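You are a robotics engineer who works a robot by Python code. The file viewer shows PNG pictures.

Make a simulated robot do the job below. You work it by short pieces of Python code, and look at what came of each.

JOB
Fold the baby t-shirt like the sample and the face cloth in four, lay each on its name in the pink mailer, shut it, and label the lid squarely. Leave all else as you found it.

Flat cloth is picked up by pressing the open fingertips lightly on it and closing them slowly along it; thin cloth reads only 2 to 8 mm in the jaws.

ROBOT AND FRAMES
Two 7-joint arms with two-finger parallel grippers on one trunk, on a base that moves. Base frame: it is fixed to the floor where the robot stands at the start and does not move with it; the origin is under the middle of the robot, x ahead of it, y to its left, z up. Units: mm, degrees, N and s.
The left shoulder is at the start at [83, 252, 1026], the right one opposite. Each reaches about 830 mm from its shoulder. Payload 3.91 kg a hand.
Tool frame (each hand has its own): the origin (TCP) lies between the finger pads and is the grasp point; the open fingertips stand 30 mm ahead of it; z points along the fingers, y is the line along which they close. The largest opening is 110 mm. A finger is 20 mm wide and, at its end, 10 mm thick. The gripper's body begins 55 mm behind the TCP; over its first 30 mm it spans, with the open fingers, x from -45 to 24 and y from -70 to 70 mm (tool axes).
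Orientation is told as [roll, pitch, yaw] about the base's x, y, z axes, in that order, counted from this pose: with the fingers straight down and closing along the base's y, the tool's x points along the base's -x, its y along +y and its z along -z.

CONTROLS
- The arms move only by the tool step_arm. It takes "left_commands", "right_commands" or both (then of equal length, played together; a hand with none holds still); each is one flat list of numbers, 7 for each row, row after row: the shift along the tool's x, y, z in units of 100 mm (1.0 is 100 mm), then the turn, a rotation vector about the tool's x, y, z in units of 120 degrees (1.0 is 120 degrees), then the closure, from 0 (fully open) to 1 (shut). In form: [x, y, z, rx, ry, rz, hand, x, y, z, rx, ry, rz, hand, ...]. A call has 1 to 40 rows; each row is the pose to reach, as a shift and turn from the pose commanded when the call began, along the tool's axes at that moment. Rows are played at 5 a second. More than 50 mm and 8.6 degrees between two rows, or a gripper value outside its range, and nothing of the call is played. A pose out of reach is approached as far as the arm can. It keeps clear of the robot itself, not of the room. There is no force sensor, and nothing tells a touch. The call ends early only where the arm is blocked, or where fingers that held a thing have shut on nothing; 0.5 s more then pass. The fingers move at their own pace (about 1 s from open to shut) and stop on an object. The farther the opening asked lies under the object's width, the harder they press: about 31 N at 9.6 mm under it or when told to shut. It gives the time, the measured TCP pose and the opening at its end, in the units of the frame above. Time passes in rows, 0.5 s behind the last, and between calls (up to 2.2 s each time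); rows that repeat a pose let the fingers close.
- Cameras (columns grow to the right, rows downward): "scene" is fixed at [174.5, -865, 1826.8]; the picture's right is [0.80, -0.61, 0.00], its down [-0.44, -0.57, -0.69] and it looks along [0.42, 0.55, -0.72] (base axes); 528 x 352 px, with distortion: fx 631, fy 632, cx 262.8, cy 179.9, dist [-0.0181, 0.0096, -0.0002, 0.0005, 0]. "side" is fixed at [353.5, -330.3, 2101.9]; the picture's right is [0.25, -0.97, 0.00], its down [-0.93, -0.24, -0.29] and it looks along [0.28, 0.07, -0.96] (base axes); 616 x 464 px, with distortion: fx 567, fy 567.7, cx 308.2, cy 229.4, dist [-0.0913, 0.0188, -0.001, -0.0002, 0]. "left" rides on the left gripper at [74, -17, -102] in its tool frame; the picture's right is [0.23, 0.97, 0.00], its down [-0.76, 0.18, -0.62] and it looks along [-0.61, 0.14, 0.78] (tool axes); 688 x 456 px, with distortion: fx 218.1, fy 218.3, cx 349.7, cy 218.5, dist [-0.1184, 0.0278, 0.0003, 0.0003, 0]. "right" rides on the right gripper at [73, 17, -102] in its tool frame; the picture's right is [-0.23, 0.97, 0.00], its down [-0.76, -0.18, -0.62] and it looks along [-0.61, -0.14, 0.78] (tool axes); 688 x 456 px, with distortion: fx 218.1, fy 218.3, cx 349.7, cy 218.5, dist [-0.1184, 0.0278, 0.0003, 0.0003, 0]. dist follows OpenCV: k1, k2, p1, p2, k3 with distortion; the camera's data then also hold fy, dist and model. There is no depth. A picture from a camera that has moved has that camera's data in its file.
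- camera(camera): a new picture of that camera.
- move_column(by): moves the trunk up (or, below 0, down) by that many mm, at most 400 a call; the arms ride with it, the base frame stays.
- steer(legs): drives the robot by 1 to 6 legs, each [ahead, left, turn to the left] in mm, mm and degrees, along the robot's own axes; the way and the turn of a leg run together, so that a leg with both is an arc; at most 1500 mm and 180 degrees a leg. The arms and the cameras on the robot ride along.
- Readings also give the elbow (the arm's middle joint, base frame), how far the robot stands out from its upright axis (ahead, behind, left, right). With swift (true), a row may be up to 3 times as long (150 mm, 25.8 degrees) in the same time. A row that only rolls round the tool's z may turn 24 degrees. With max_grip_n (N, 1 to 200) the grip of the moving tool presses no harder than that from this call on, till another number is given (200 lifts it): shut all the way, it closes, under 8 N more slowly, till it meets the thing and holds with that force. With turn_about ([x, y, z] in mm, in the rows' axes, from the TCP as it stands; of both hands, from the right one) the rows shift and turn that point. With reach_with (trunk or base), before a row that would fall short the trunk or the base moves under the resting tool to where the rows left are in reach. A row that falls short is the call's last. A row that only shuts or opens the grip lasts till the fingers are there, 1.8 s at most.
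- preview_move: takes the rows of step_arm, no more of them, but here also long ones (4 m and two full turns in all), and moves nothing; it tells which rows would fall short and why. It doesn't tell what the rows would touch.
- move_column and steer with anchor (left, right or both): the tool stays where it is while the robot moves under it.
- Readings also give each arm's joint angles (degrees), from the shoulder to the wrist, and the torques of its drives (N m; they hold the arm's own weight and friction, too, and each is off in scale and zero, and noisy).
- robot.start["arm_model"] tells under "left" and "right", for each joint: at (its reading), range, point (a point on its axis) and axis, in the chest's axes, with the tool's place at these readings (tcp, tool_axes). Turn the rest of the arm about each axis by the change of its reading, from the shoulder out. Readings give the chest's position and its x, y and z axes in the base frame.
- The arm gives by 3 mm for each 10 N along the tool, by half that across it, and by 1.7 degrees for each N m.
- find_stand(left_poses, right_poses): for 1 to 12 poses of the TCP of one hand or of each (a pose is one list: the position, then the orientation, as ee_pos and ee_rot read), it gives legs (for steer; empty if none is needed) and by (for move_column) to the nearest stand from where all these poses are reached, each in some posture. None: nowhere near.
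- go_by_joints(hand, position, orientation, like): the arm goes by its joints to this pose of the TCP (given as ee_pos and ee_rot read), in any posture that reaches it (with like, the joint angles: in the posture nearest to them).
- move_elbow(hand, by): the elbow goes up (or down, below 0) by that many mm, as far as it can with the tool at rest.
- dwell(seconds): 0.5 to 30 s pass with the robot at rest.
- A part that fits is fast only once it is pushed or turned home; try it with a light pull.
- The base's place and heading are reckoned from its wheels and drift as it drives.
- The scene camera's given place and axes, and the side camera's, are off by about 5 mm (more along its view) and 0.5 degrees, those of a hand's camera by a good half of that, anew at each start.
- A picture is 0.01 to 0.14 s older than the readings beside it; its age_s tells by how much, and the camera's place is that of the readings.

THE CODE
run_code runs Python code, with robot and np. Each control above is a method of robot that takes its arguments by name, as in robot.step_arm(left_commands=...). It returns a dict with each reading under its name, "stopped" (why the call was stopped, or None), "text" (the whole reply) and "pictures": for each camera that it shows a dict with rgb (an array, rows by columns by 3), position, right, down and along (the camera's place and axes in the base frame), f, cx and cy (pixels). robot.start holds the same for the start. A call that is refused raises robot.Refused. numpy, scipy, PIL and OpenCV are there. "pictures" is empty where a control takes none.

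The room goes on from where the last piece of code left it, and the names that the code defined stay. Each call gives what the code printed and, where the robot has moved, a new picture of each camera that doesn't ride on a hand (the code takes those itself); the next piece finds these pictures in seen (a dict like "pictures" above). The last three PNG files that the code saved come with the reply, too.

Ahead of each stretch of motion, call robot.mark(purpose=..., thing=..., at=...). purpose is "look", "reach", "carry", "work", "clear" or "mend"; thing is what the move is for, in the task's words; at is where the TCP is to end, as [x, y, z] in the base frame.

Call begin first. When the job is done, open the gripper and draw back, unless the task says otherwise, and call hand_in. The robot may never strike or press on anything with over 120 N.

Request:
begin()

```text
The code runs in /workdir/runs/start0.
clock: 0.0
left_ee_pos: [497.0, 31.2, 1025.0]
left_ee_rot: [0.2, 0.4, 0.3]
left_width: 109.9
left_joint angles: [149.2, 15.4, -90.5, 86.6, -66.0, 97.6, -107.1]
left_joint torques: [15.2, 1.49, 6.73, -2.28, 0.07, 0.15, 0.01]
left_elbow: [381.2, 311.9, 1164.1]
right_ee_pos: [431.1, -431.1, 935.5]
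right_ee_rot: [0.0, 0.1, -0.2]
right_width: 109.9
right_joint angles: [18.0, 113.2, 19.4, 112.9, 111.2, -83.1, 29.0]
right_joint torques: [13.98, 11.96, 6.5, -2.09, 0.0, -0.02, 0.06]
right_elbow: [149.8, -554.1, 1151.9]
trunk travel left (down, up): [-286.0, 228.0]
robot x, y, heading: [1.3, -2.0, -0.1]
stands out: [540.0, 320.0, 380.0, 630.0]
chest position: [66.4, 0.1, 1036.7]
chest axes: [[0.8257, 0.0, -0.5642], [0.0, 1.0, 0.0], [0.5642, 0.0, 0.8257]]
at 0 s; pictures: scene, side
```

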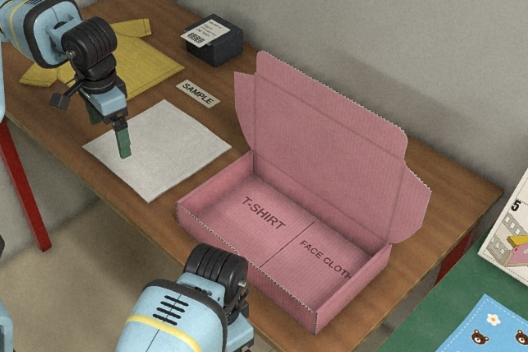

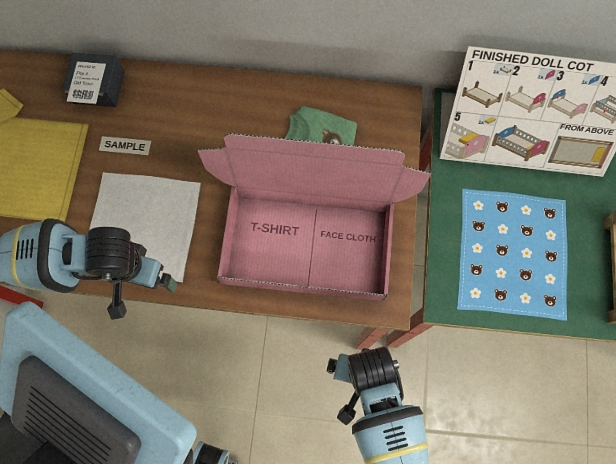

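```python
import numpy as np, cv2, json
from PIL import Image
print(robot.start.keys())
for k,v in robot.start.items():
    if k not in ('pictures',): print(k, v)
def save(p,name,s=2):
    im=Image.fromarray(p['rgb']); im=im.resize((im.width*s,im.height*s),Image.LANCZOS); im.save(name)
P={}
for c in ['scene','side','left','right']:
    r=robot.camera(camera=c)
    P[c]=r['pictures'][c]
    print(c,{k:v for k,v in P[c].items() if k!='rgb'})
save(P['side'],'side.png',3);save(P['left'],'left.png');save(P['right'],'right.png')
```

```text
dict_keys(['stopped', 'text', 'clock', 'left_ee_pos', 'left_ee_rot', 'left_width', 'left_joint angles', 'left_joint torques', 'left_elbow', 'right_ee_pos', 'right_ee_rot', 'right_width', 'right_joint angles', 'right_joint torques', 'right_elbow', 'trunk travel left (down, up)', 'robot x, y, heading', 'stands out', 'chest position', 'chest axes', 'pictures', 'arm_model'])
stopped None
text clock: 0.0
left_ee_pos: [497.0, 31.2, 1025.0]
left_ee_rot: [0.2, 0.4, 0.3]
left_width: 109.9
left_joint angles: [149.2, 15.4, -90.5, 86.6, -66.0, 97.6, -107.1]
left_joint torques: [15.2, 1.49, 6.73, -2.28, 0.07, 0.15, 0.01]
left_elbow: [381.2, 311.9, 1164.1]
right_ee_pos: [431.1, -431.1, 935.5]
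right_ee_rot: [0.0, 0.1, -0.2]
right_width: 109.9
right_joint angles: [18.0, 113.2, 19.4, 112.9, 111.2, -83.1, 29.0]
right_joint torques: [13.98, 11.96, 6.5, -2.09, 0.0, -0.02, 0.06]
right_elbow: [149.8, -554.1, 1151.9]
trunk travel left (down, up): [-286.0, 228.0]
robot x, y, heading: [1.3, -2.0, -0.1]
stands out: [540.0, 320.0, 380.0, 630.0]
chest position: [66.4, 0.1, 1036.7]
chest axes: [[0.8257, 0.0, -0.5642], [0.0, 1.0, 0.0], [0.5642, 0.0, 0.8257]]
clock 0.0
left_ee_pos [497.0, 31.2, 1025.0]
left_ee_rot [0.2, 0.4, 0.3]
left_width 109.9
left_joint angles [149.2, 15.4, -90.5, 86.6, -66.0, 97.6, -107.1]
left_joint torques [15.2, 1.49, 6.73, -2.28, 0.07, 0.15, 0.01]
left_elbow [381.2, 311.9, 1164.1]
right_ee_pos [431.1, -431.1, 935.5]
right_ee_rot [0.0, 0.1, -0.2]
right_width 109.9
right_joint angles [18.0, 113.2, 19.4, 112.9, 111.2, -83.1, 29.0]
right_joint torques [13.98, 11.96, 6.5, -2.09, 0.0, -0.02, 0.06]
right_elbow [149.8, -554.1, 1151.9]
trunk travel left (down, up) [-286.0, 228.0]
robot x, y, heading [1.3, -2.0, -0.1]
stands out [540.0, 320.0, 380.0, 630.0]
chest position [66.4, 0.1, 1036.7]
chest axes [[0.8257, 0.0, -0.5642], [0.0, 1.0, 0.0], [0.5642, 0.0, 0.8257]]
arm_model {'left': {'at': [149.25, 15.42, -90.53, 86.6, -65.99, 97.62, -107.09], 'range': [[-66.0, 170.0], [-23.0, 147.0], [-147.0, 147.0], [2.0, 144.0], [-164.0, 164.0], [-115.0, 115.0], [-172.0, 172.0]], 'point': [[20.0, 182.0, 0.0], [20.0, 252.0, 0.0], [69.2, 278.5, 82.7], [188.4, 311.6, 282.4], [219.9, 228.2, 333.6], [256.0, 30.5, 390.5], [286.7, 30.7, 344.9]], 'axis': [[0.0, -1.0, 0.0], [-0.8594, 0.0, 0.5113], [-0.4929, -0.2659, -0.8285], [0.8581, 0.009, -0.5134], [-0.1729, 0.9465, -0.2725], [0.7908, 0.2983, 0.5344], [-0.559, -0.0035, 0.8292]], 'slides': [False, False, False, False, False, False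, False], 'tcp': [362.2, 31.2, 233.0], 'tool_axes': [[-0.8292, -0.0047, -0.559], [-0.0059, 1.0, 0.0003], [0.559, 0.0035, -0.8292]]}, 'right': {'at': [17.96, 113.23, 19.39, 112.88, 111.24, -83.08, 28.96], 'range': [[-66.0, 170.0], [-23.0, 147.0], [-147.0, 147.0], [2.0, 144.0], [-164.0, 164.0], [-115.0, 115.0], [-172.0, 172.0]], 'point': [[20.0, -182.0, 0.0], [20.0, -252.0, 0.0], [7.9, -343.7, 37.5], [3.6, -553.9, 142.3], [87.0, -530.8, 197.7], [251.5, -431.0, 279.1], [282.5, -431.0, 233.6]], 'axis': [[0.0, -1.0, 0.0], [-0.9513, 0.0, -0.3083], [-0.1216, -0.9189, 0.3752], [-0.583, 0.3721, 0.7223], [0.7874, 0.4778, 0.3894], [0.3978, -0.8765, 0.2711], [0.5623, -0.0006, -0.827]], 'slides': [False, False, False, False, False, False, False], 'tcp': [358.4, -431.1, 122.0], 'tool_axes': [[-0.827, 0.0032, -0.5623], [0.003, 1.0, 0.0013], [0.5623, -0.0006, -0.827]]}}
scene {'position': array([ 174.5, -865. , 1826.8]), 'right': array([ 0.7954, -0.606 ,  0.    ]), 'down': array([-0.436 , -0.5723, -0.6945]), 'along': array([ 0.4209,  0.5524, -0.7195]), 'f': 631.0, 'cx': 262.8, 'cy': 179.9, 'fy': 632.0, 'dist': array([-0.0181,  0.0096, -0.0002,  0.0005,  0.    ]), 'model': 'radial', 'age_s': 0.1}
side {'position': array([ 353.5, -330.3, 2101.9]), 'right': array([ 0.252 , -0.9677,  0.    ]), 'down': array([-0.926 , -0.2411, -0.2904]), 'along': array([ 0.281 ,  0.0732, -0.9569]), 'f': 567.0, 'cx': 308.2, 'cy': 229.4, 'fy': 567.7, 'dist': array([-0.0913,  0.0188, -0.001 , -0.0002,  0.    ]), 'model': 'radial', 'age_s': 0.059}
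left {'position': array([ 424. ,   13.6, 1128.3]), 'right': array([-0.2302,  0.9731,  0.0043]), 'down': array([0.7652, 0.1783, 0.6186]), 'along': array([ 0.6013,  0.1457, -0.7857]), 'f': 218.1, 'cx': 349.7, 'cy': 218.5, 'fy': 218.3, 'dist': array([-0.1184,  0.0278,  0.0003,  0.0003,  0.    ]), 'model': 'radial', 'age_s': 0.041}
right {'position': array([ 357.8, -414.2, 1037.6]), 'right': array([ 0.2318,  0.9727, -0.0019]), 'down': array([ 0.7623, -0.1804,  0.6216]), 'along': array([ 0.6043, -0.1456, -0.7834]), 'f': 218.1, 'cx': 349.7, 'cy': 218.5, 'fy': 218.3, 'dist': array([-0.1184,  0.0278,  0.0003,  0.0003,  0.    ]), 'model': 'radial', 'age_s': 0.019}
at 0 s; pictures: side.png, left.png, right.png
```

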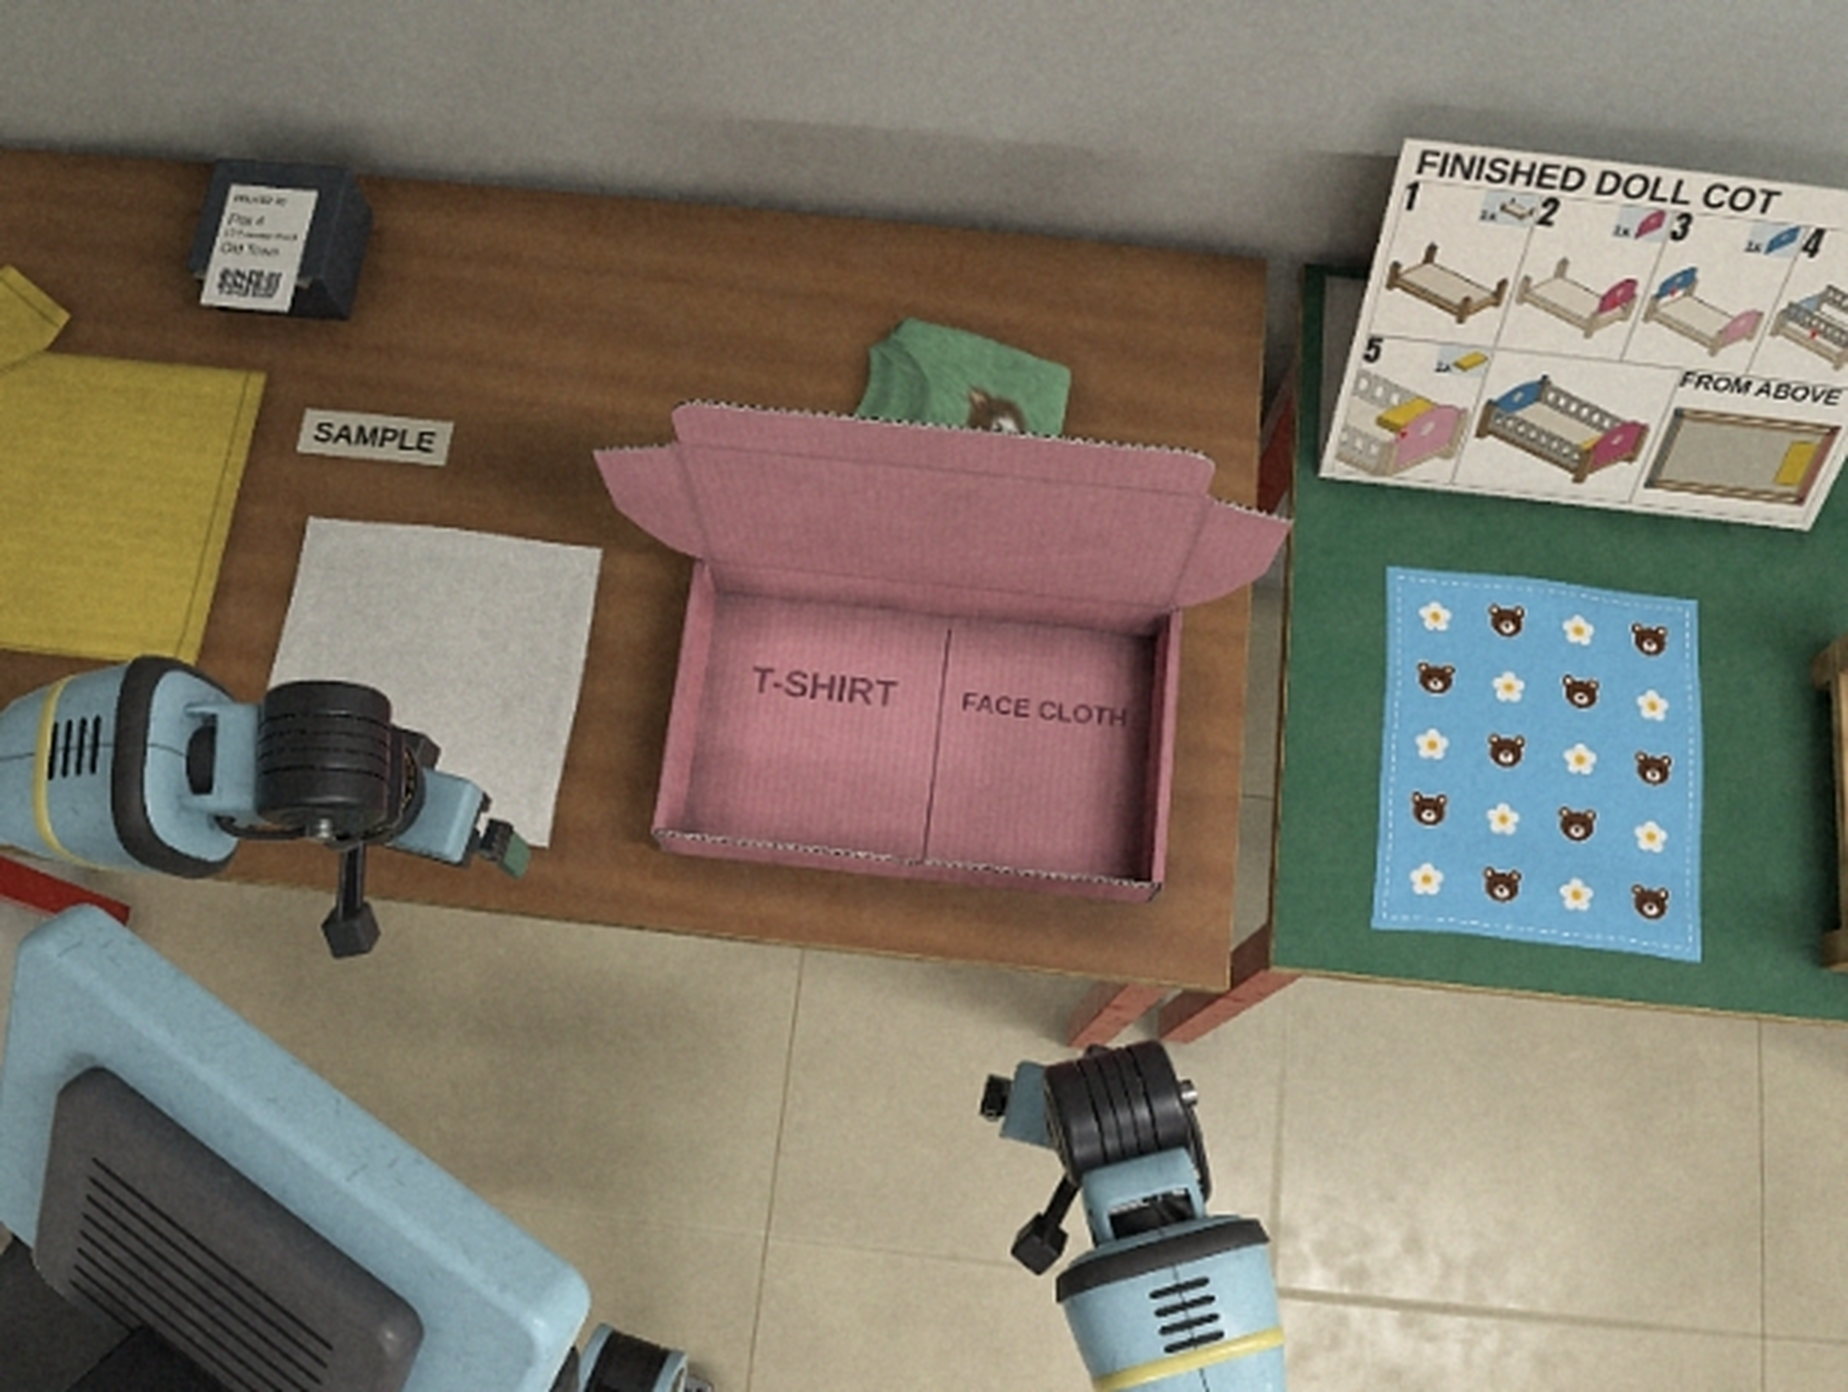

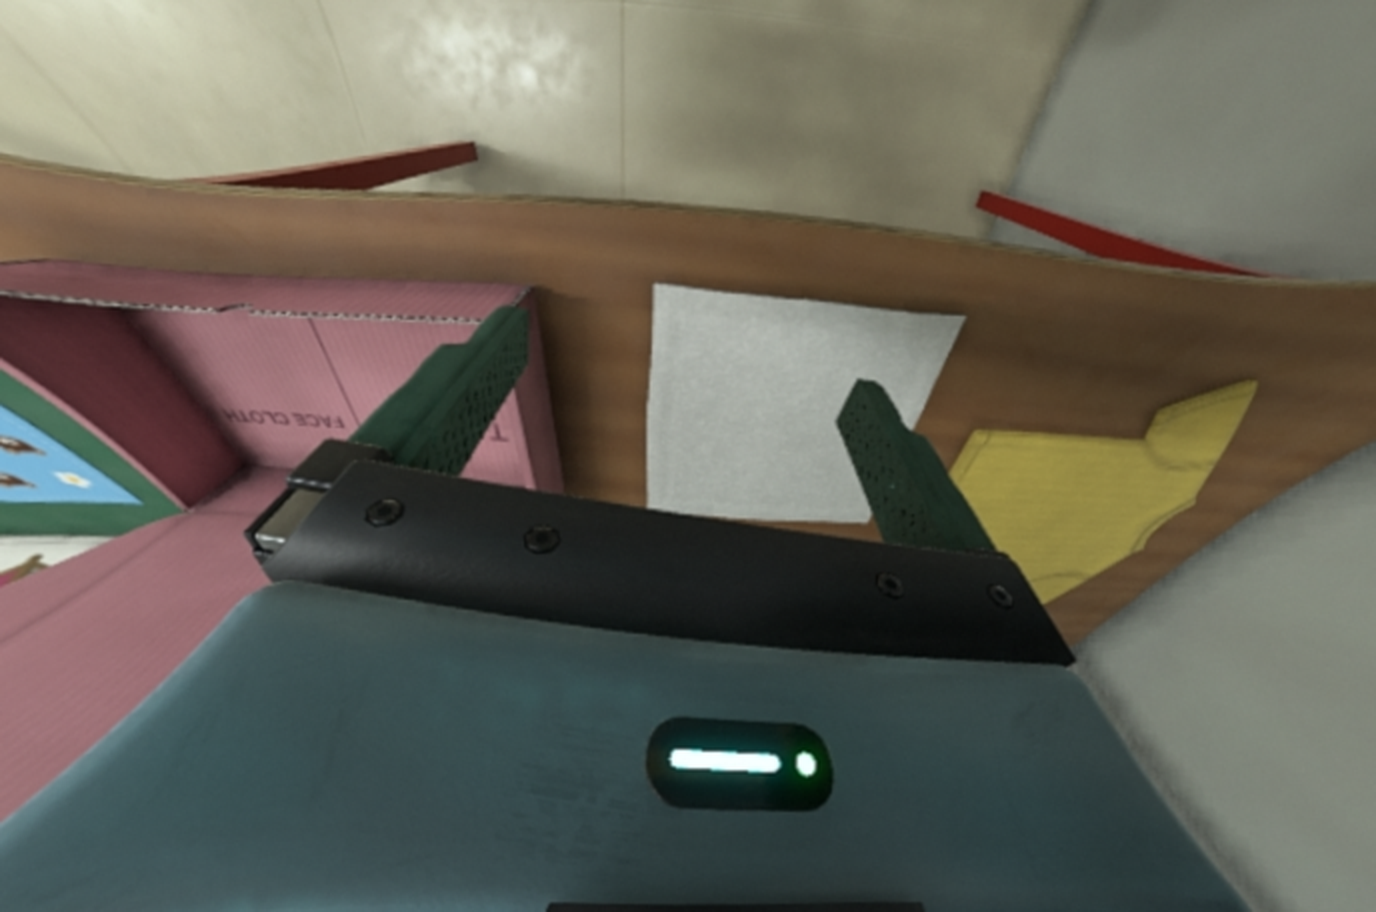

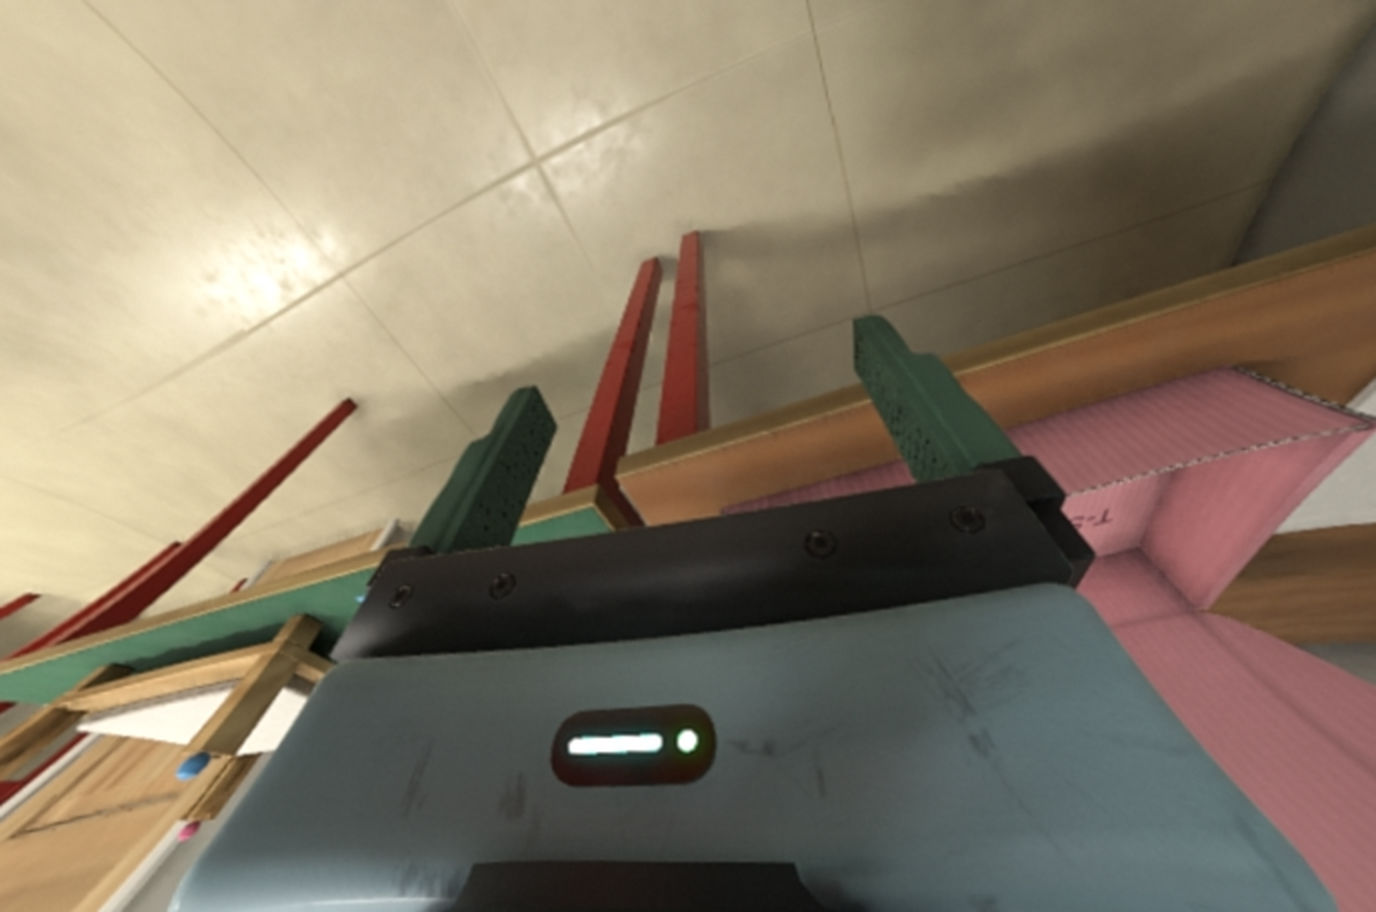

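```python
save(P['scene'],'scene.png',3)
def crop(p,x0,y0,x1,y1,name,s=6,grid=True):
    im=Image.fromarray(p['rgb'] if isinstance(p,dict) else p).crop((x0,y0,x1,y1)).resize(((x1-x0)*s,(y1-y0)*s),Image.BICUBIC)
    a=np.array(im)
    if grid:
        st=10 if (x1-x0)<=160 else 20
        for x in range((x0//st+1)*st,x1,st):
            X=int((x-x0+0.5)*s); cv2.line(a,(X,0),(X,8),(255,255,0),1); cv2.putText(a,str(x),(X-12,20),0,0.4,(255,255,0),1)
        for y in range((y0//st+1)*st,y1,st):
            Y=int((y-y0+0.5)*s); cv2.line(a,(0,Y),(8,Y),(255,255,0),1); cv2.putText(a,str(y),(10,Y+4),0,0.4,(255,255,0),1)
    Image.fromarray(a).save(name)
def Kmat(p): return np.array([[p['f'],0,p['cx']],[0,p['fy'],p['cy']],[0,0,1.]])
def ray(p,u,v):
    n=cv2.undistortPointsIter(np.array([[[u,v]]],float),Kmat(p),np.array(p['dist'],float),None,None,(3,100,1e-9))[0,0]
    d=n[0]*np.array(p['right'])+n[1]*np.array(p['down'])+np.array(p['along'])
    return np.array(p['position'],float),d/np.linalg.norm(d)
def onz(p,u,v,z):
    o,d=ray(p,u,v); return o+d*(z-o[2])/d[2]
def proj(p,X):
    X=np.atleast_2d(np.array(X,float))-np.array(p['position'])
    c=np.stack([X@p['right'],X@p['down'],X@p['along']],1)
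    x=c[:,0]/c[:,2];y=c[:,1]/c[:,2];r2=x*x+y*y
    k1,k2,p1,p2,k3=p['dist']
    f=1+k1*r2+k2*r2*r2+k3*r2**3
    xd=x*f+2*p1*x*y+p2*(r2+2*x*x); yd=y*f+p1*(r2+2*y*y)+2*p2*x*y
    return np.stack([xd*p['f']+p['cx'],yd*p['fy']+p['cy']],1)
def tri(*obs):
    A=np.zeros((3,3));b=np.zeros(3);rs=[]
    for p,u,v in obs:
        o,d=ray(p,u,v);M=np.eye(3)-np.outer(d,d);A+=M;b+=M@o;rs.append((o,M))
    X=np.linalg.solve(A,b)
    return X.round(1),[round(float(np.linalg.norm(M@(X-o))),1) for o,M in rs]
crop(P['side'],260,90,400,170,'c1.png',10)
crop(P['scene'],0,0,260,210,'c2.png',6)
```

```text
at 0 s; pictures: scene.png, c1.png, c2.png
```

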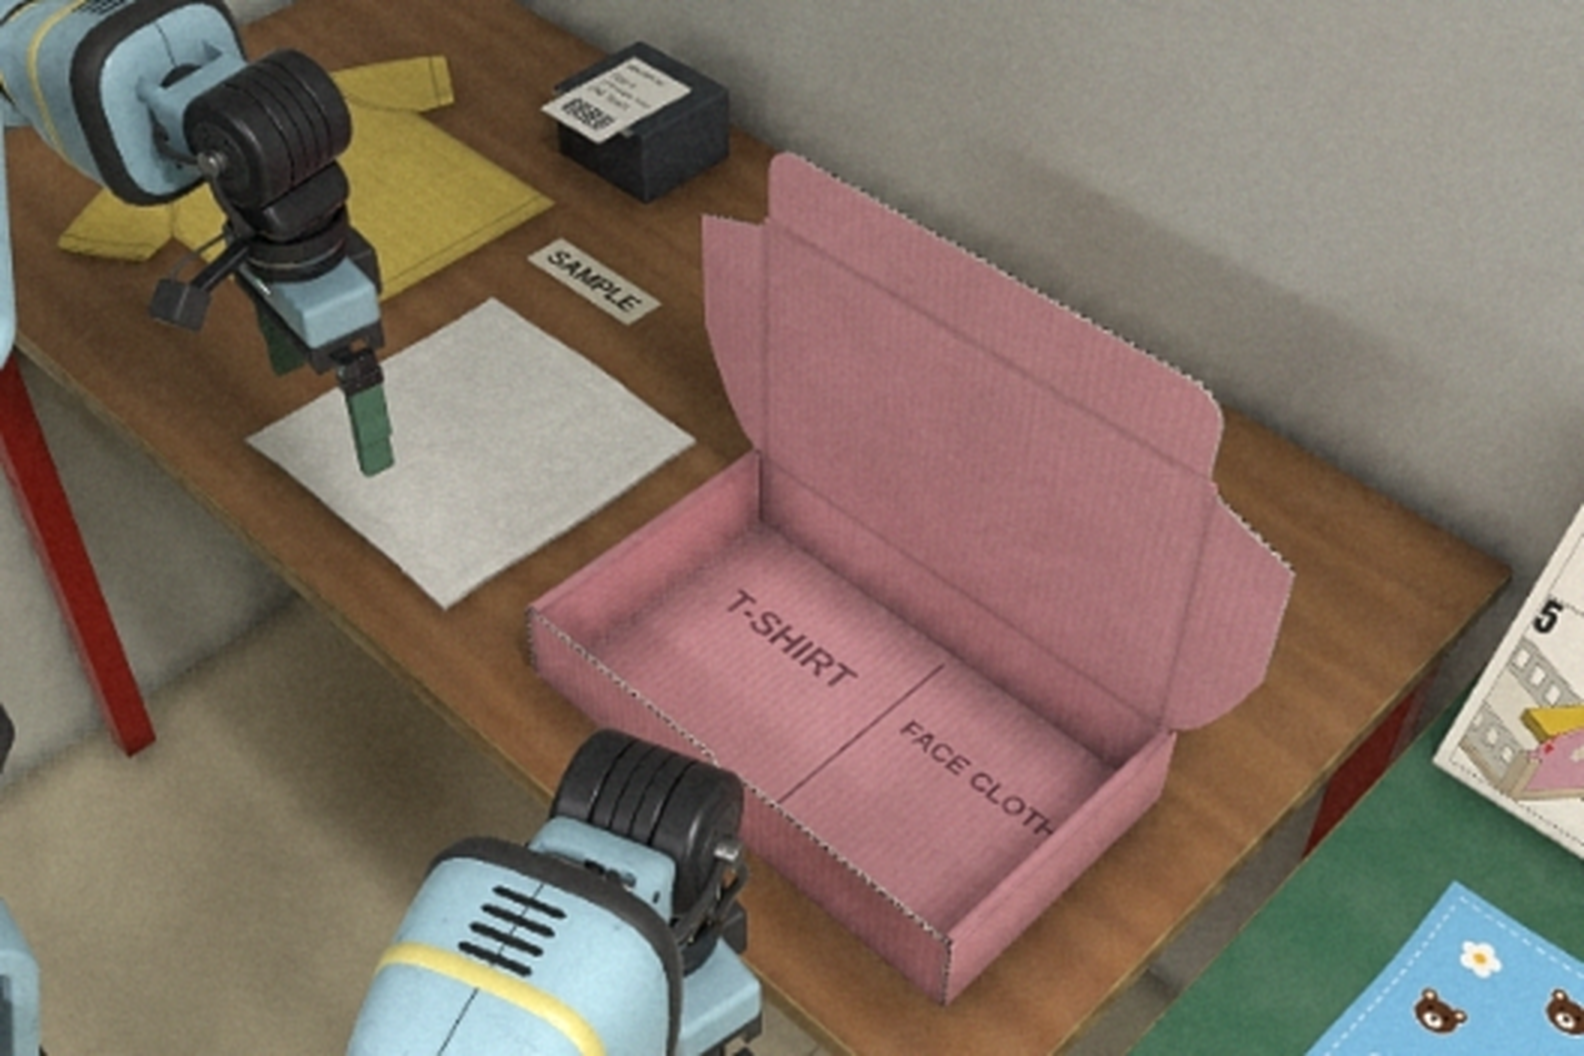

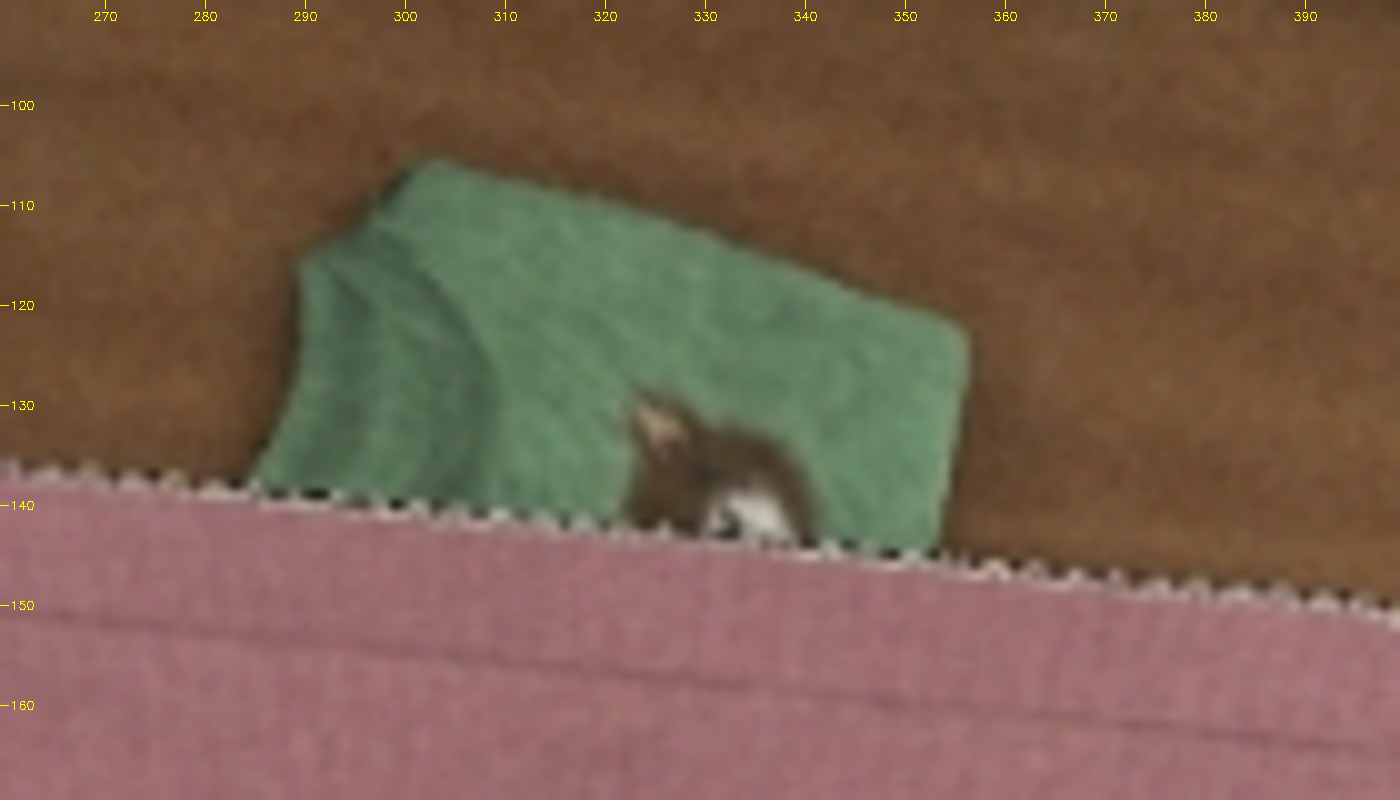

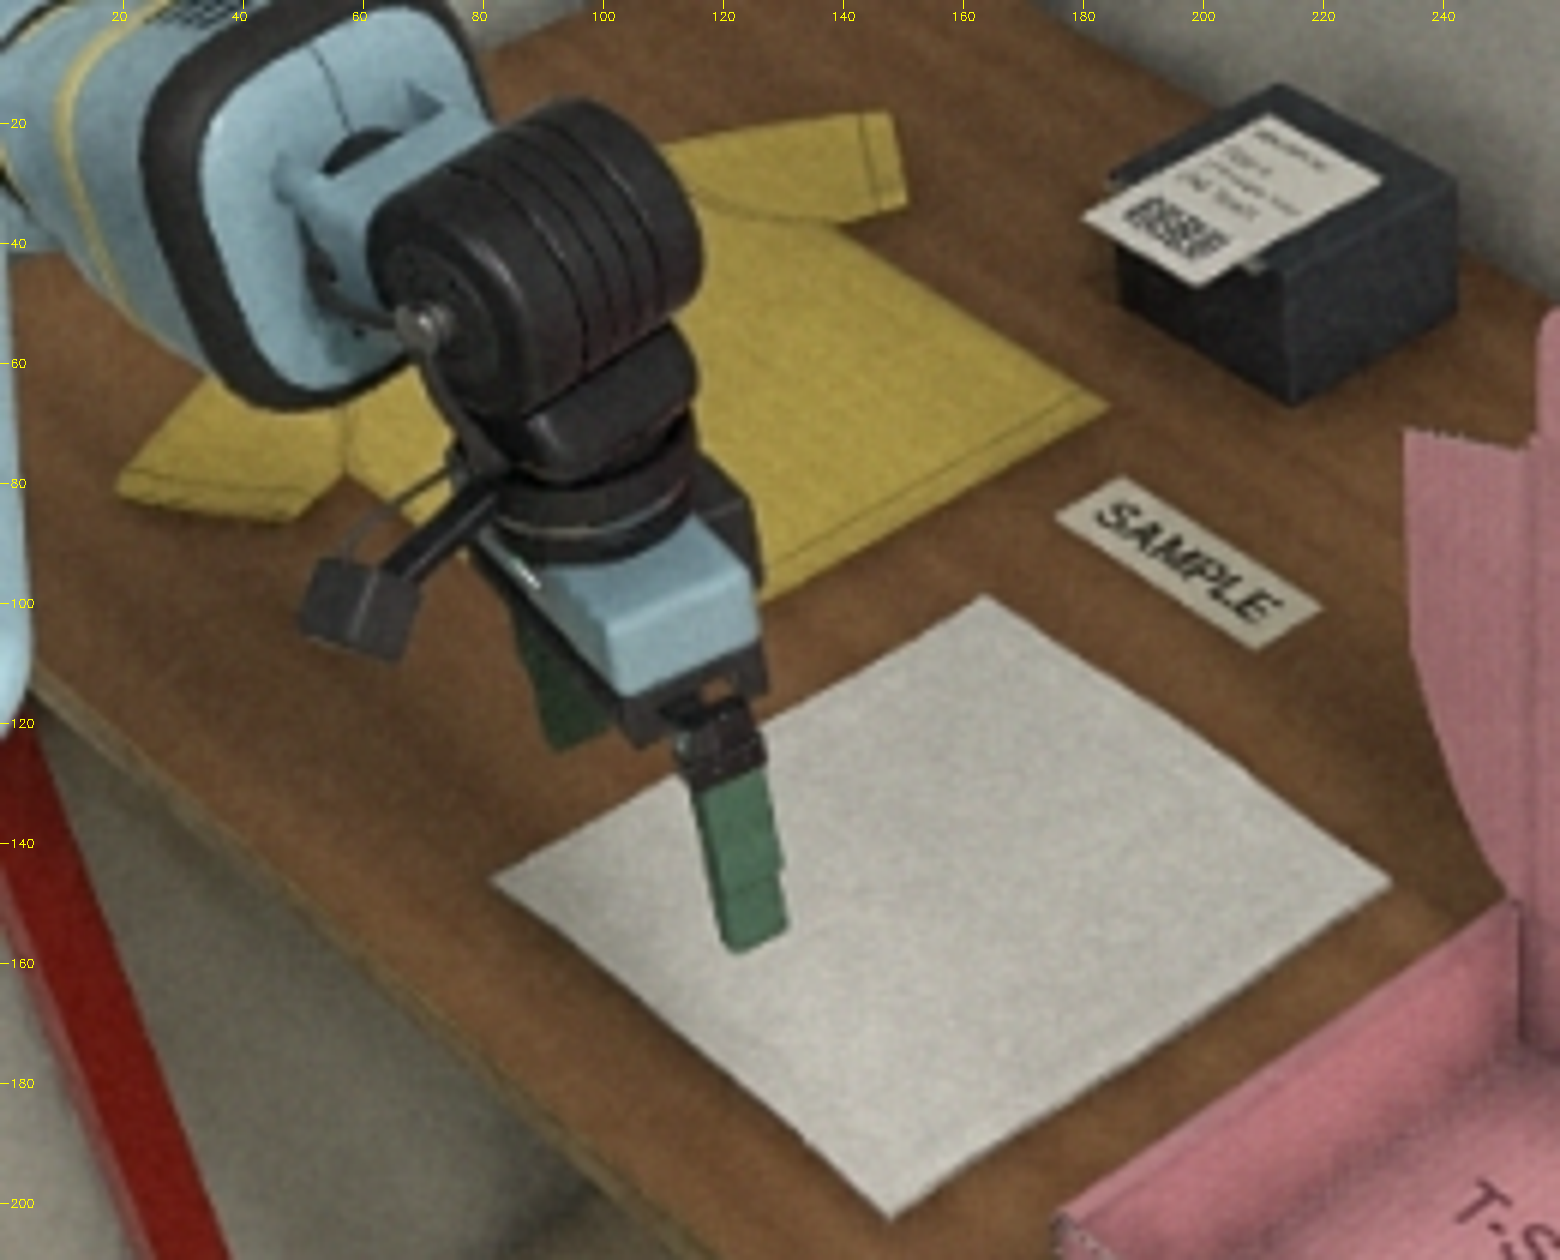

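```python
sc,sd,lf,rt=P['scene'],P['side'],P['left'],P['right']
def q(p,X,Y,s): return (p,(X+.5)/s-.5,(Y+.5)/s-.5)
print('cloth FL',tri(q(sc,492,297,3),q(sd,310,517,3),q(lf,868,522,2)))
print('cloth FR',tri(q(sc,695,441,3),q(sd,602,549,3)))
print('cloth NR',tri(q(sc,445,609,3),q(sd,549,848,3),q(lf,655,284,2)), tri(q(sc,445,609,3),q(sd,549,848,3)))
print('cloth NL',tri(q(sc,246,440,3),q(lf,965,317,2)))
print('shirt hem far',tri(q(sc,554,203,3),q(sd,266,373,3)))
print('sample card',tri(q(sc,561,238,3),q(sd,305,409,3)),tri(q(sc,661,304,3),q(sd,453,421,3)),tri(q(sc,629,325,3),q(sd,445,465,3)),tri(q(sc,528,258,3),q(sd,297,452,3)))
print('table corner far right',tri(q(sc,1510,568,3),q(sd,1267,260,3)))
print('label',tri(q(sc,635,57,3),q(sd,232,184,3)),tri(q(sc,691,89,3),q(sd,319,190,3)),tri(q(sc,598,143,3),q(sd,291,311,3)),tri(q(sc,541,108,3),q(sd,201,305,3)))
print('box top NL',tri(q(sc,529,610,3),q(sd,652,830,3),q(lf,533,288,2)))
print('box top NR',tri(q(sc,948,940,3),q(sd,1162,886,3)))
print('box bot NR',tri(q(sc,946,1004,3),q(sd,1152,902,3)))
print('box top FL',tri(q(sc,757,450,3),q(sd,698,560,3)))
print('box top FR',tri(q(sc,1172,730,3),q(sd,1180,608,3)))
print('lid fold L',tri(q(sc,768,222,3),q(sd,678,443,3)))
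print('lid fold R',tri(q(sc,1214,482,3),q(sd,1208,495,3)))
print('ear L',tri(q(sc,703,215,3),q(sd,594,451,3)))
print('ear R',tri(q(sc,1294,573,3),q(sd,1291,522,3)))
print('flap L',tri(q(sc,785,153,3),q(sd,688,403,3)))
print('flap R',tri(q(sc,1205,388,3),q(sd,1203,455,3)))
print('line far',tri(q(sc,943,665,3),q(sd,949,630,3)))
crop(sd,180,120,440,310,'c1.png',6)
crop(sc,165,130,420,345,'c2.png',6)
crop(sd,0,40,160,240,'c3.png',7)
```

```text
cloth FL (array([746.4, 296.6, 807.9]), [5.0, 4.5, 7.8])
cloth FR (array([785.2,  58.8, 796.8]), [1.1, 1.1])
cloth NR (array([532.2,  11.6, 814.4]), [4.0, 6.1, 4.4]) (array([535.5,  22.7, 797.2]), [1.1, 1.1])
cloth NL (array([489.2, 228.1, 841. ]), [3.7, 3.7])
shirt hem far (array([865. , 391.5, 800.9]), [2.3, 2.3])
sample card (array([843. , 346.8, 798.1]), [1.6, 1.6]) (array([864.6, 220. , 794. ]), [2.2, 2.2]) (array([824.8, 211.9, 795.4]), [1.1, 1.1]) (array([803. , 338. , 799.7]), [1.5, 1.5])
table corner far right (array([1194.5, -421.1,  791.5]), [1.0, 1.0])
label (array([995. , 445. , 877.3]), [2.0, 2.0]) (array([1005.9,  369.2,  877.7]), [2.8, 2.8]) (array([893. , 350.6, 876.3]), [2.7, 2.7]) (array([880.6, 426. , 877.4]), [1.8, 1.8])
box top NL (array([553.2, -66.7, 855.6]), [6.1, 8.1, 14.1])
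box top NR (array([ 613.9, -442.2,  865.6]), [0.2, 0.2])
box bot NR (array([ 615.4, -444.1,  793.8]), [0.5, 0.5])
box top FL (array([774.2, -37.7, 864.8]), [0.4, 0.4])
box top FR (array([ 830.8, -409.9,  863.7]), [0.7, 0.7])
lid fold L (array([ 776.9,  -51.2, 1078.5]), [0.0, 0.0])
lid fold R (array([ 831.1, -398.2, 1076.9]), [1.7, 1.7])
ear L (array([ 767.2,    9.4, 1053.3]), [0.4, 0.4])
ear R (array([ 840. , -458.3, 1046.9]), [1.5, 1.5])
flap L (array([ 779.9,  -65.6, 1138.9]), [0.1, 0.1])
flap R (array([ 824.9, -384.8, 1142.3]), [0.3, 0.3])
line far (array([ 791.2, -236.1,  793.7]), [0.2, 0.2])
at 0 s; pictures: c1.png, c2.png, c3.png
```

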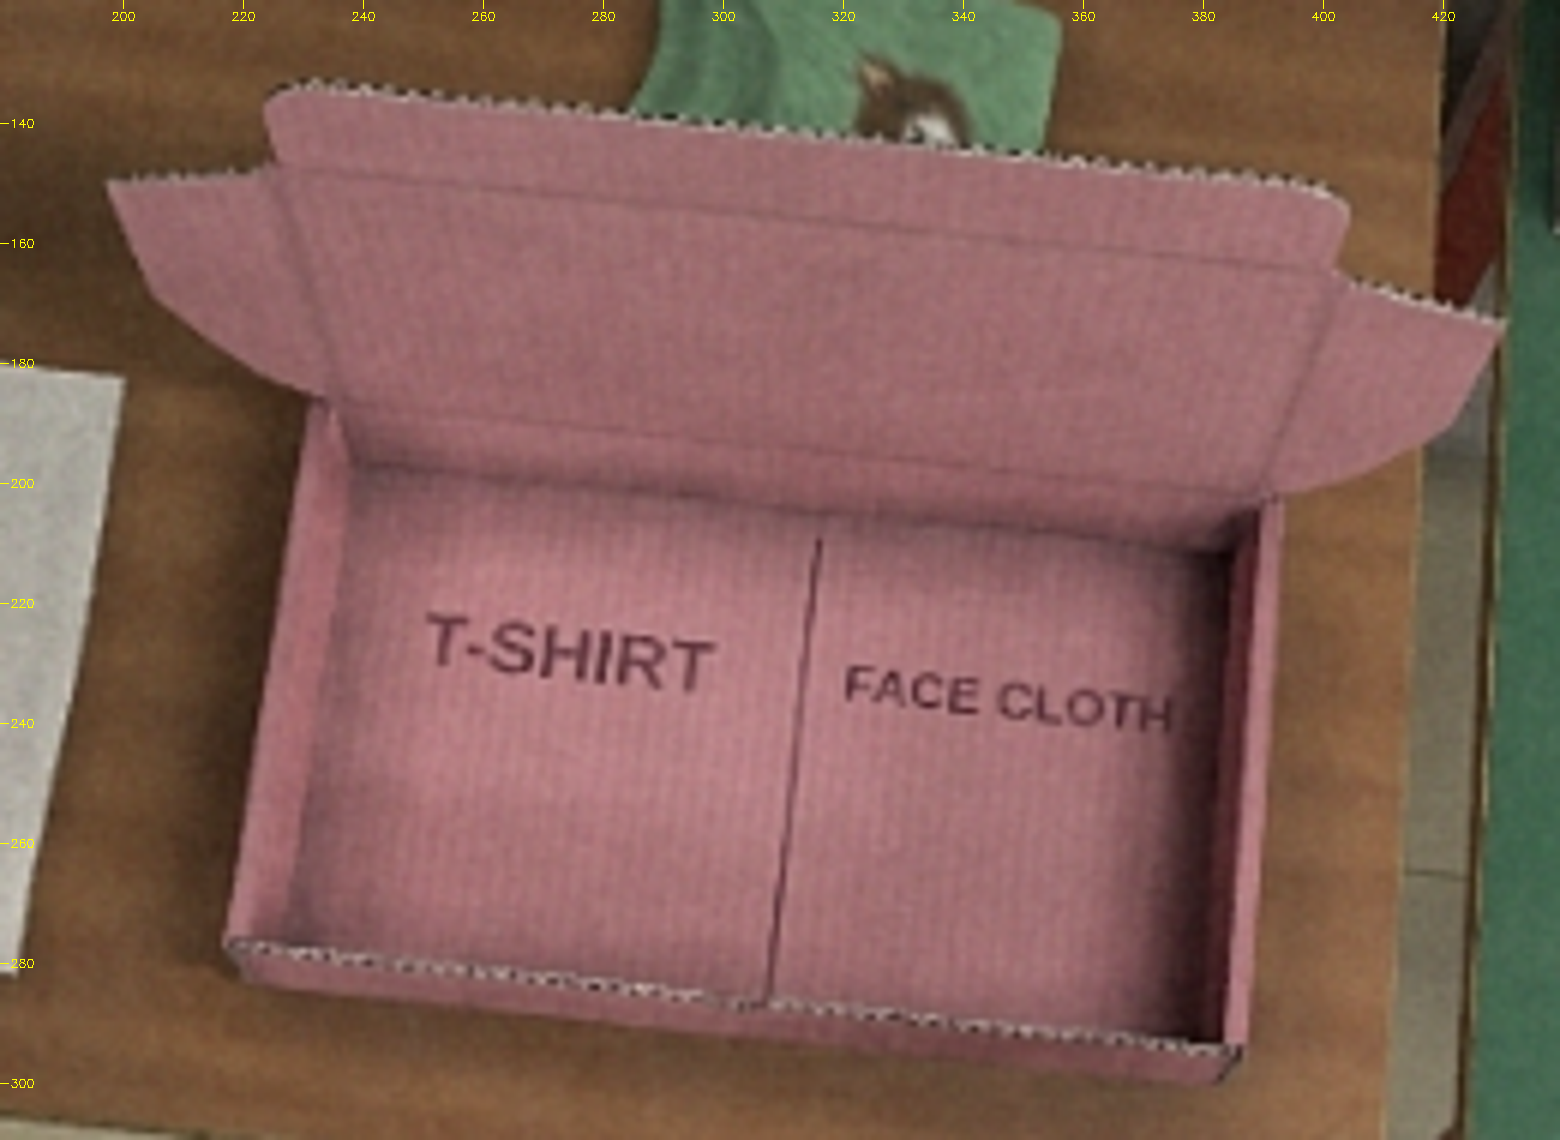

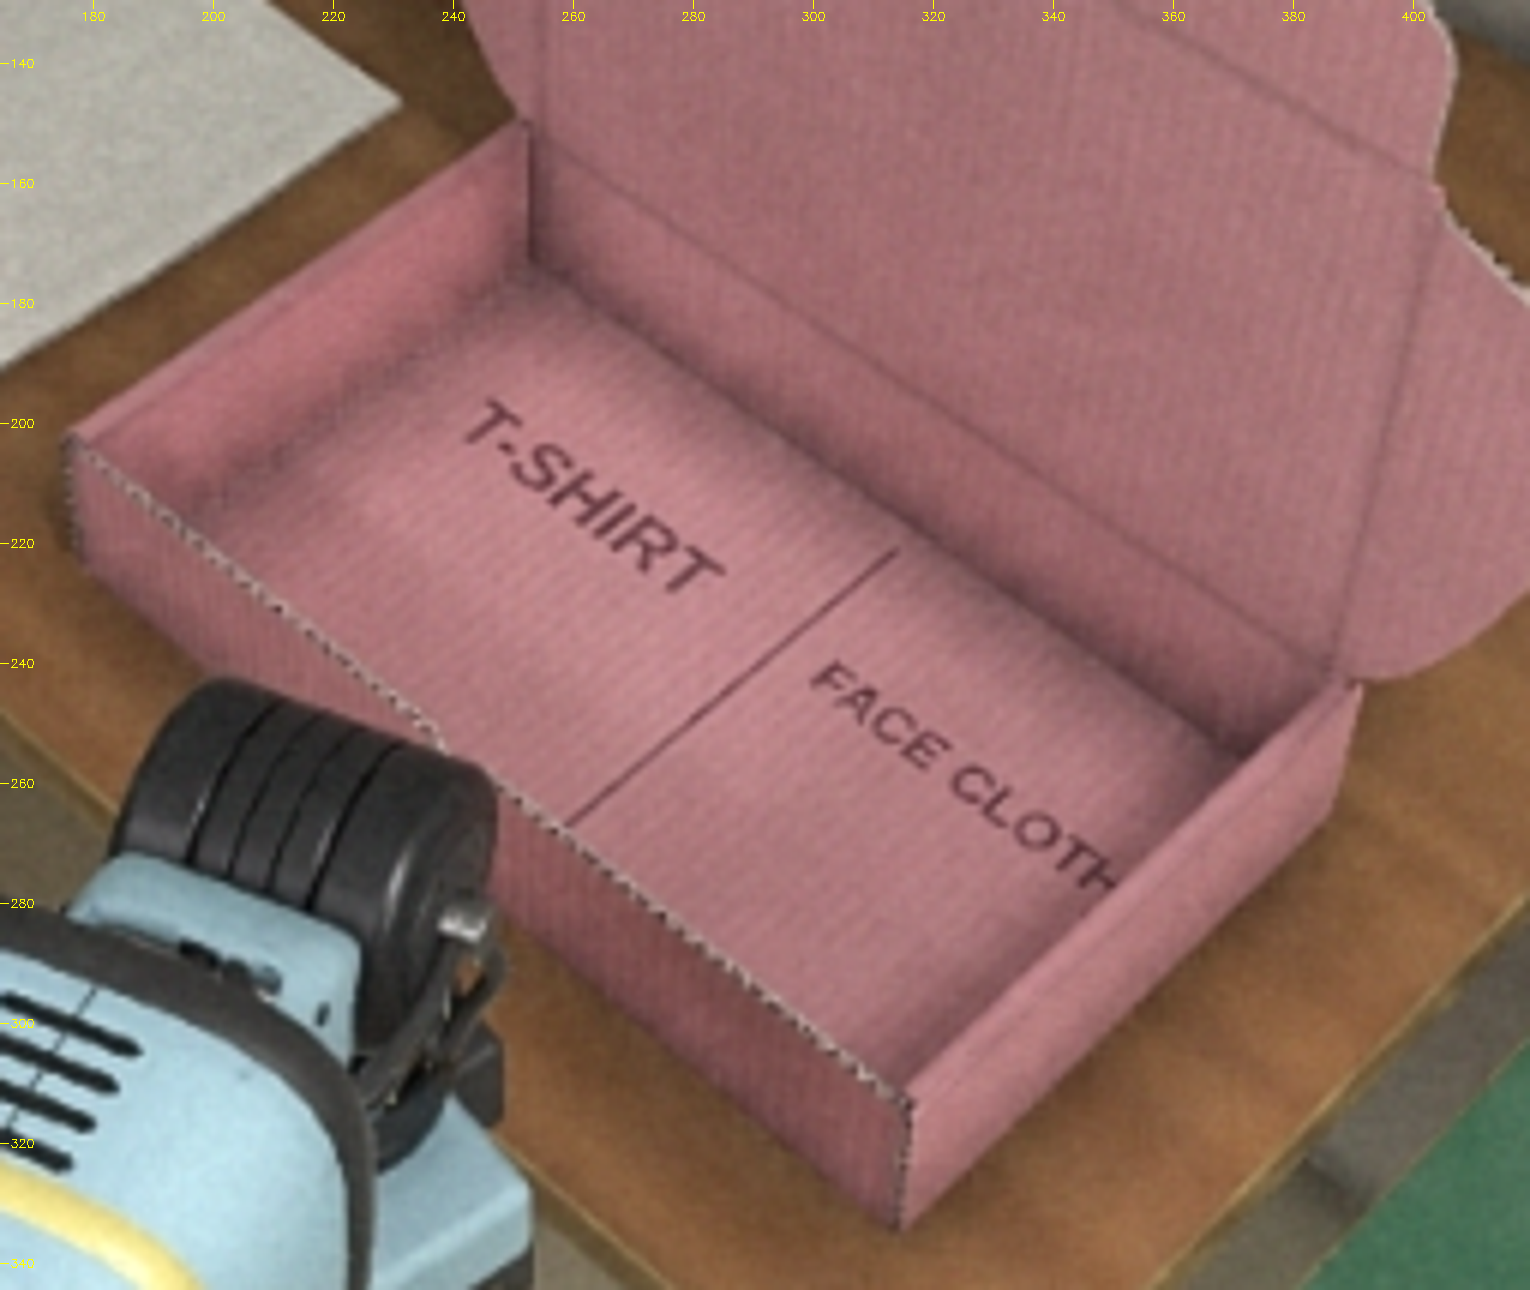

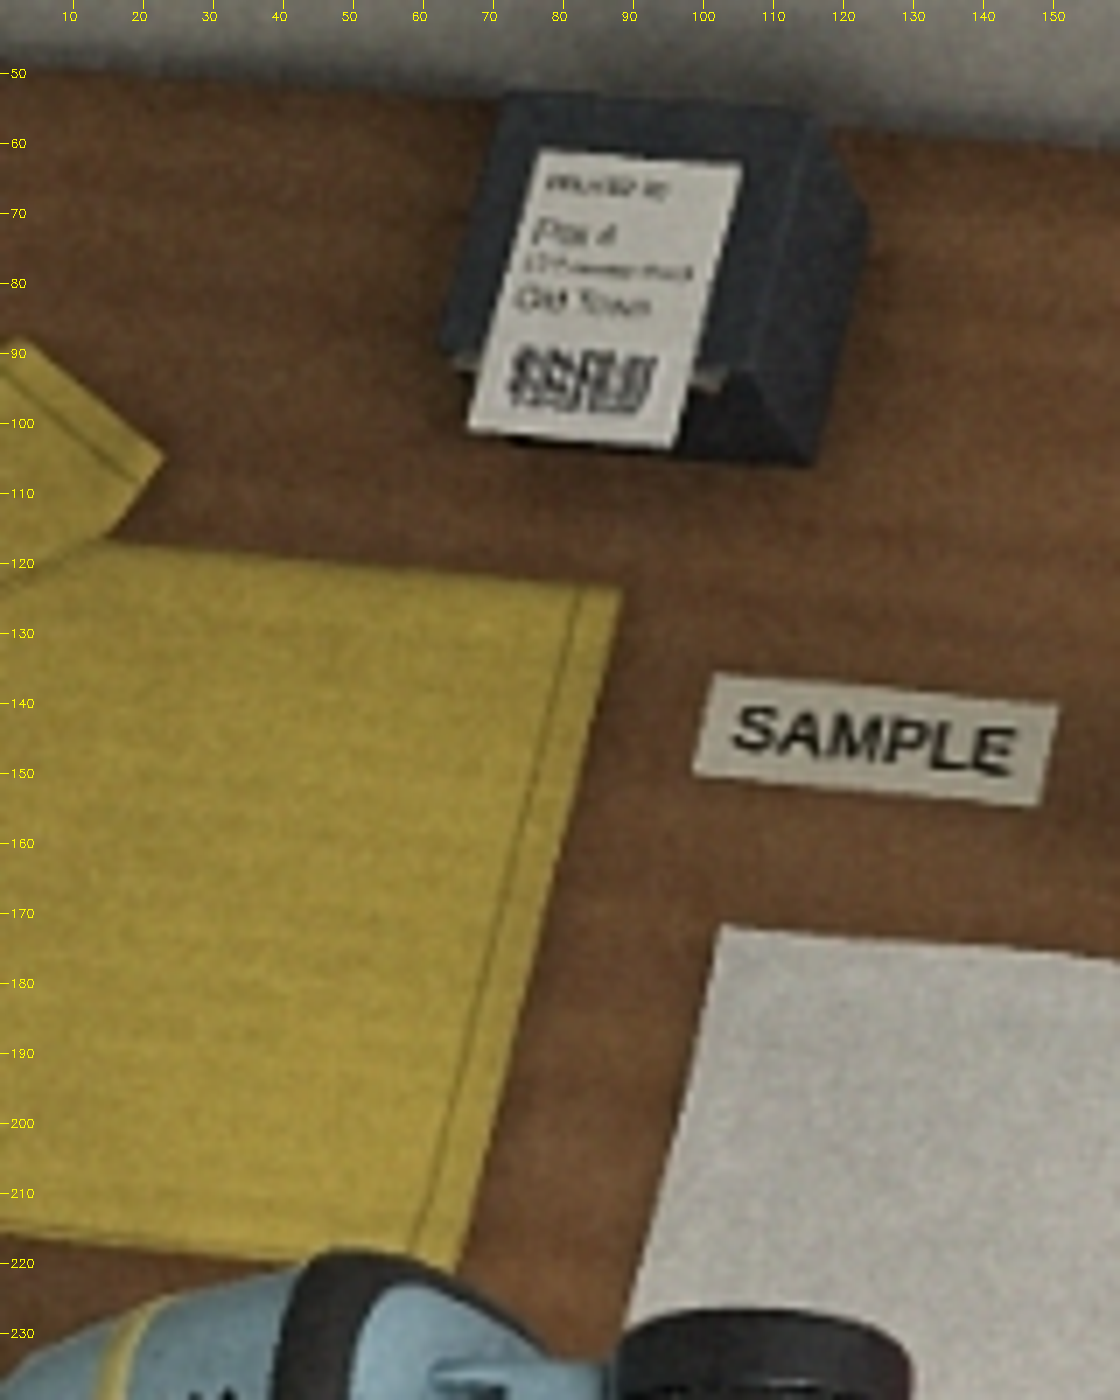

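```python
TH=np.radians(8.7)
EU=np.array([np.cos(TH),np.sin(TH),0]); EV=np.array([-np.sin(TH),np.cos(TH),0]); EZ=np.array([0,0,1.])
def W(u,v,z): return EU*u+EV*v+EZ*z
def T(X): X=np.array(X,float); return np.array([X@EU,X@EV,X[2]]).round(1)
def ortho(p,u0,u1,v0,v1,z,s=1.,name=None,step=50,ret=False):
    us=np.arange(u1,u0,-1/s); vs=np.arange(v1,v0,-1/s)
    U,V=np.meshgrid(us,vs,indexing='ij')
    X=U[...,None]*EU+V[...,None]*EV+z*EZ
    Xf=X.reshape(-1,3)
    uv=proj(p,Xf)
    c=(Xf-p['position']); dz=c@p['along']; rr=np.hypot(c@p['right'],c@p['down'])/np.maximum(dz,1e-6)
    uv[(dz<=0)|(rr>2.6)]=-100
    uv=uv.reshape(len(us),len(vs),2).astype(np.float32)
    a=cv2.remap(p['rgb'],uv[...,0],uv[...,1],cv2.INTER_CUBIC)
    if step:
        b=a.copy()
        for u in range(int(np.ceil(u0/step))*step,int(u1),step):
            Y=int(round((u1-u)*s)); cv2.line(b,(0,Y),(a.shape[1],Y),(0,255,255),1)
        for v in range(int(np.ceil(v0/step))*step,int(v1),step):
            Xp=int(round((v1-v)*s)); cv2.line(b,(Xp,0),(Xp,a.shape[0]),(0,255,255),1)
        a=cv2.addWeighted(a,0.78,b,0.22,0)
        for u in range(int(np.ceil(u0/step))*step,int(u1),step):
            cv2.putText(a,str(u),(2,int((u1-u)*s)-2),0,0.42,(255,255,255),1)
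        for v in range(int(np.ceil(v0/step))*step,int(v1),step):
            cv2.putText(a,str(v),(int((v1-v)*s)+2,12),0,0.42,(255,255,255),1)
    if name: Image.fromarray(a).save(name)
    if ret: return a
ortho(sd,380,1200,-680,900,796,1.1,'o1.png')
ortho(sc,380,1200,-680,900,796,1.1,'o2.png')
ortho(lf,380,1200,-680,900,796,1.1,'o3.png')
print('left wall floor', [T(onz(*q(lf,X,Y,2),0)) for X,Y in [(1085,10),(1040,100),(1000,200)]])
print('leg foot', T(onz(*q(lf,982,200,2),0)), T(onz(*q(lf,475,152,2),0)))
print('wall floor scene',[T(onz(*q(sc,X,Y,3),0)) for X,Y in [(10,805),(280,610),(140,750)]])
```

```text
left wall floor [array([159.1, 707.5,   0. ]), array([301.6, 698.9,   0. ]), array([509.4, 700.9,   0. ])]
leg foot [516.  654.3   0. ] [ 517.7 -554.6    0. ]
wall floor scene [array([355.1, 706.1,   0. ]), array([761.2, 732.1,   0. ]), array([508.2, 665.8,   0. ])]
at 0 s; pictures: o1.png, o2.png, o3.png
```

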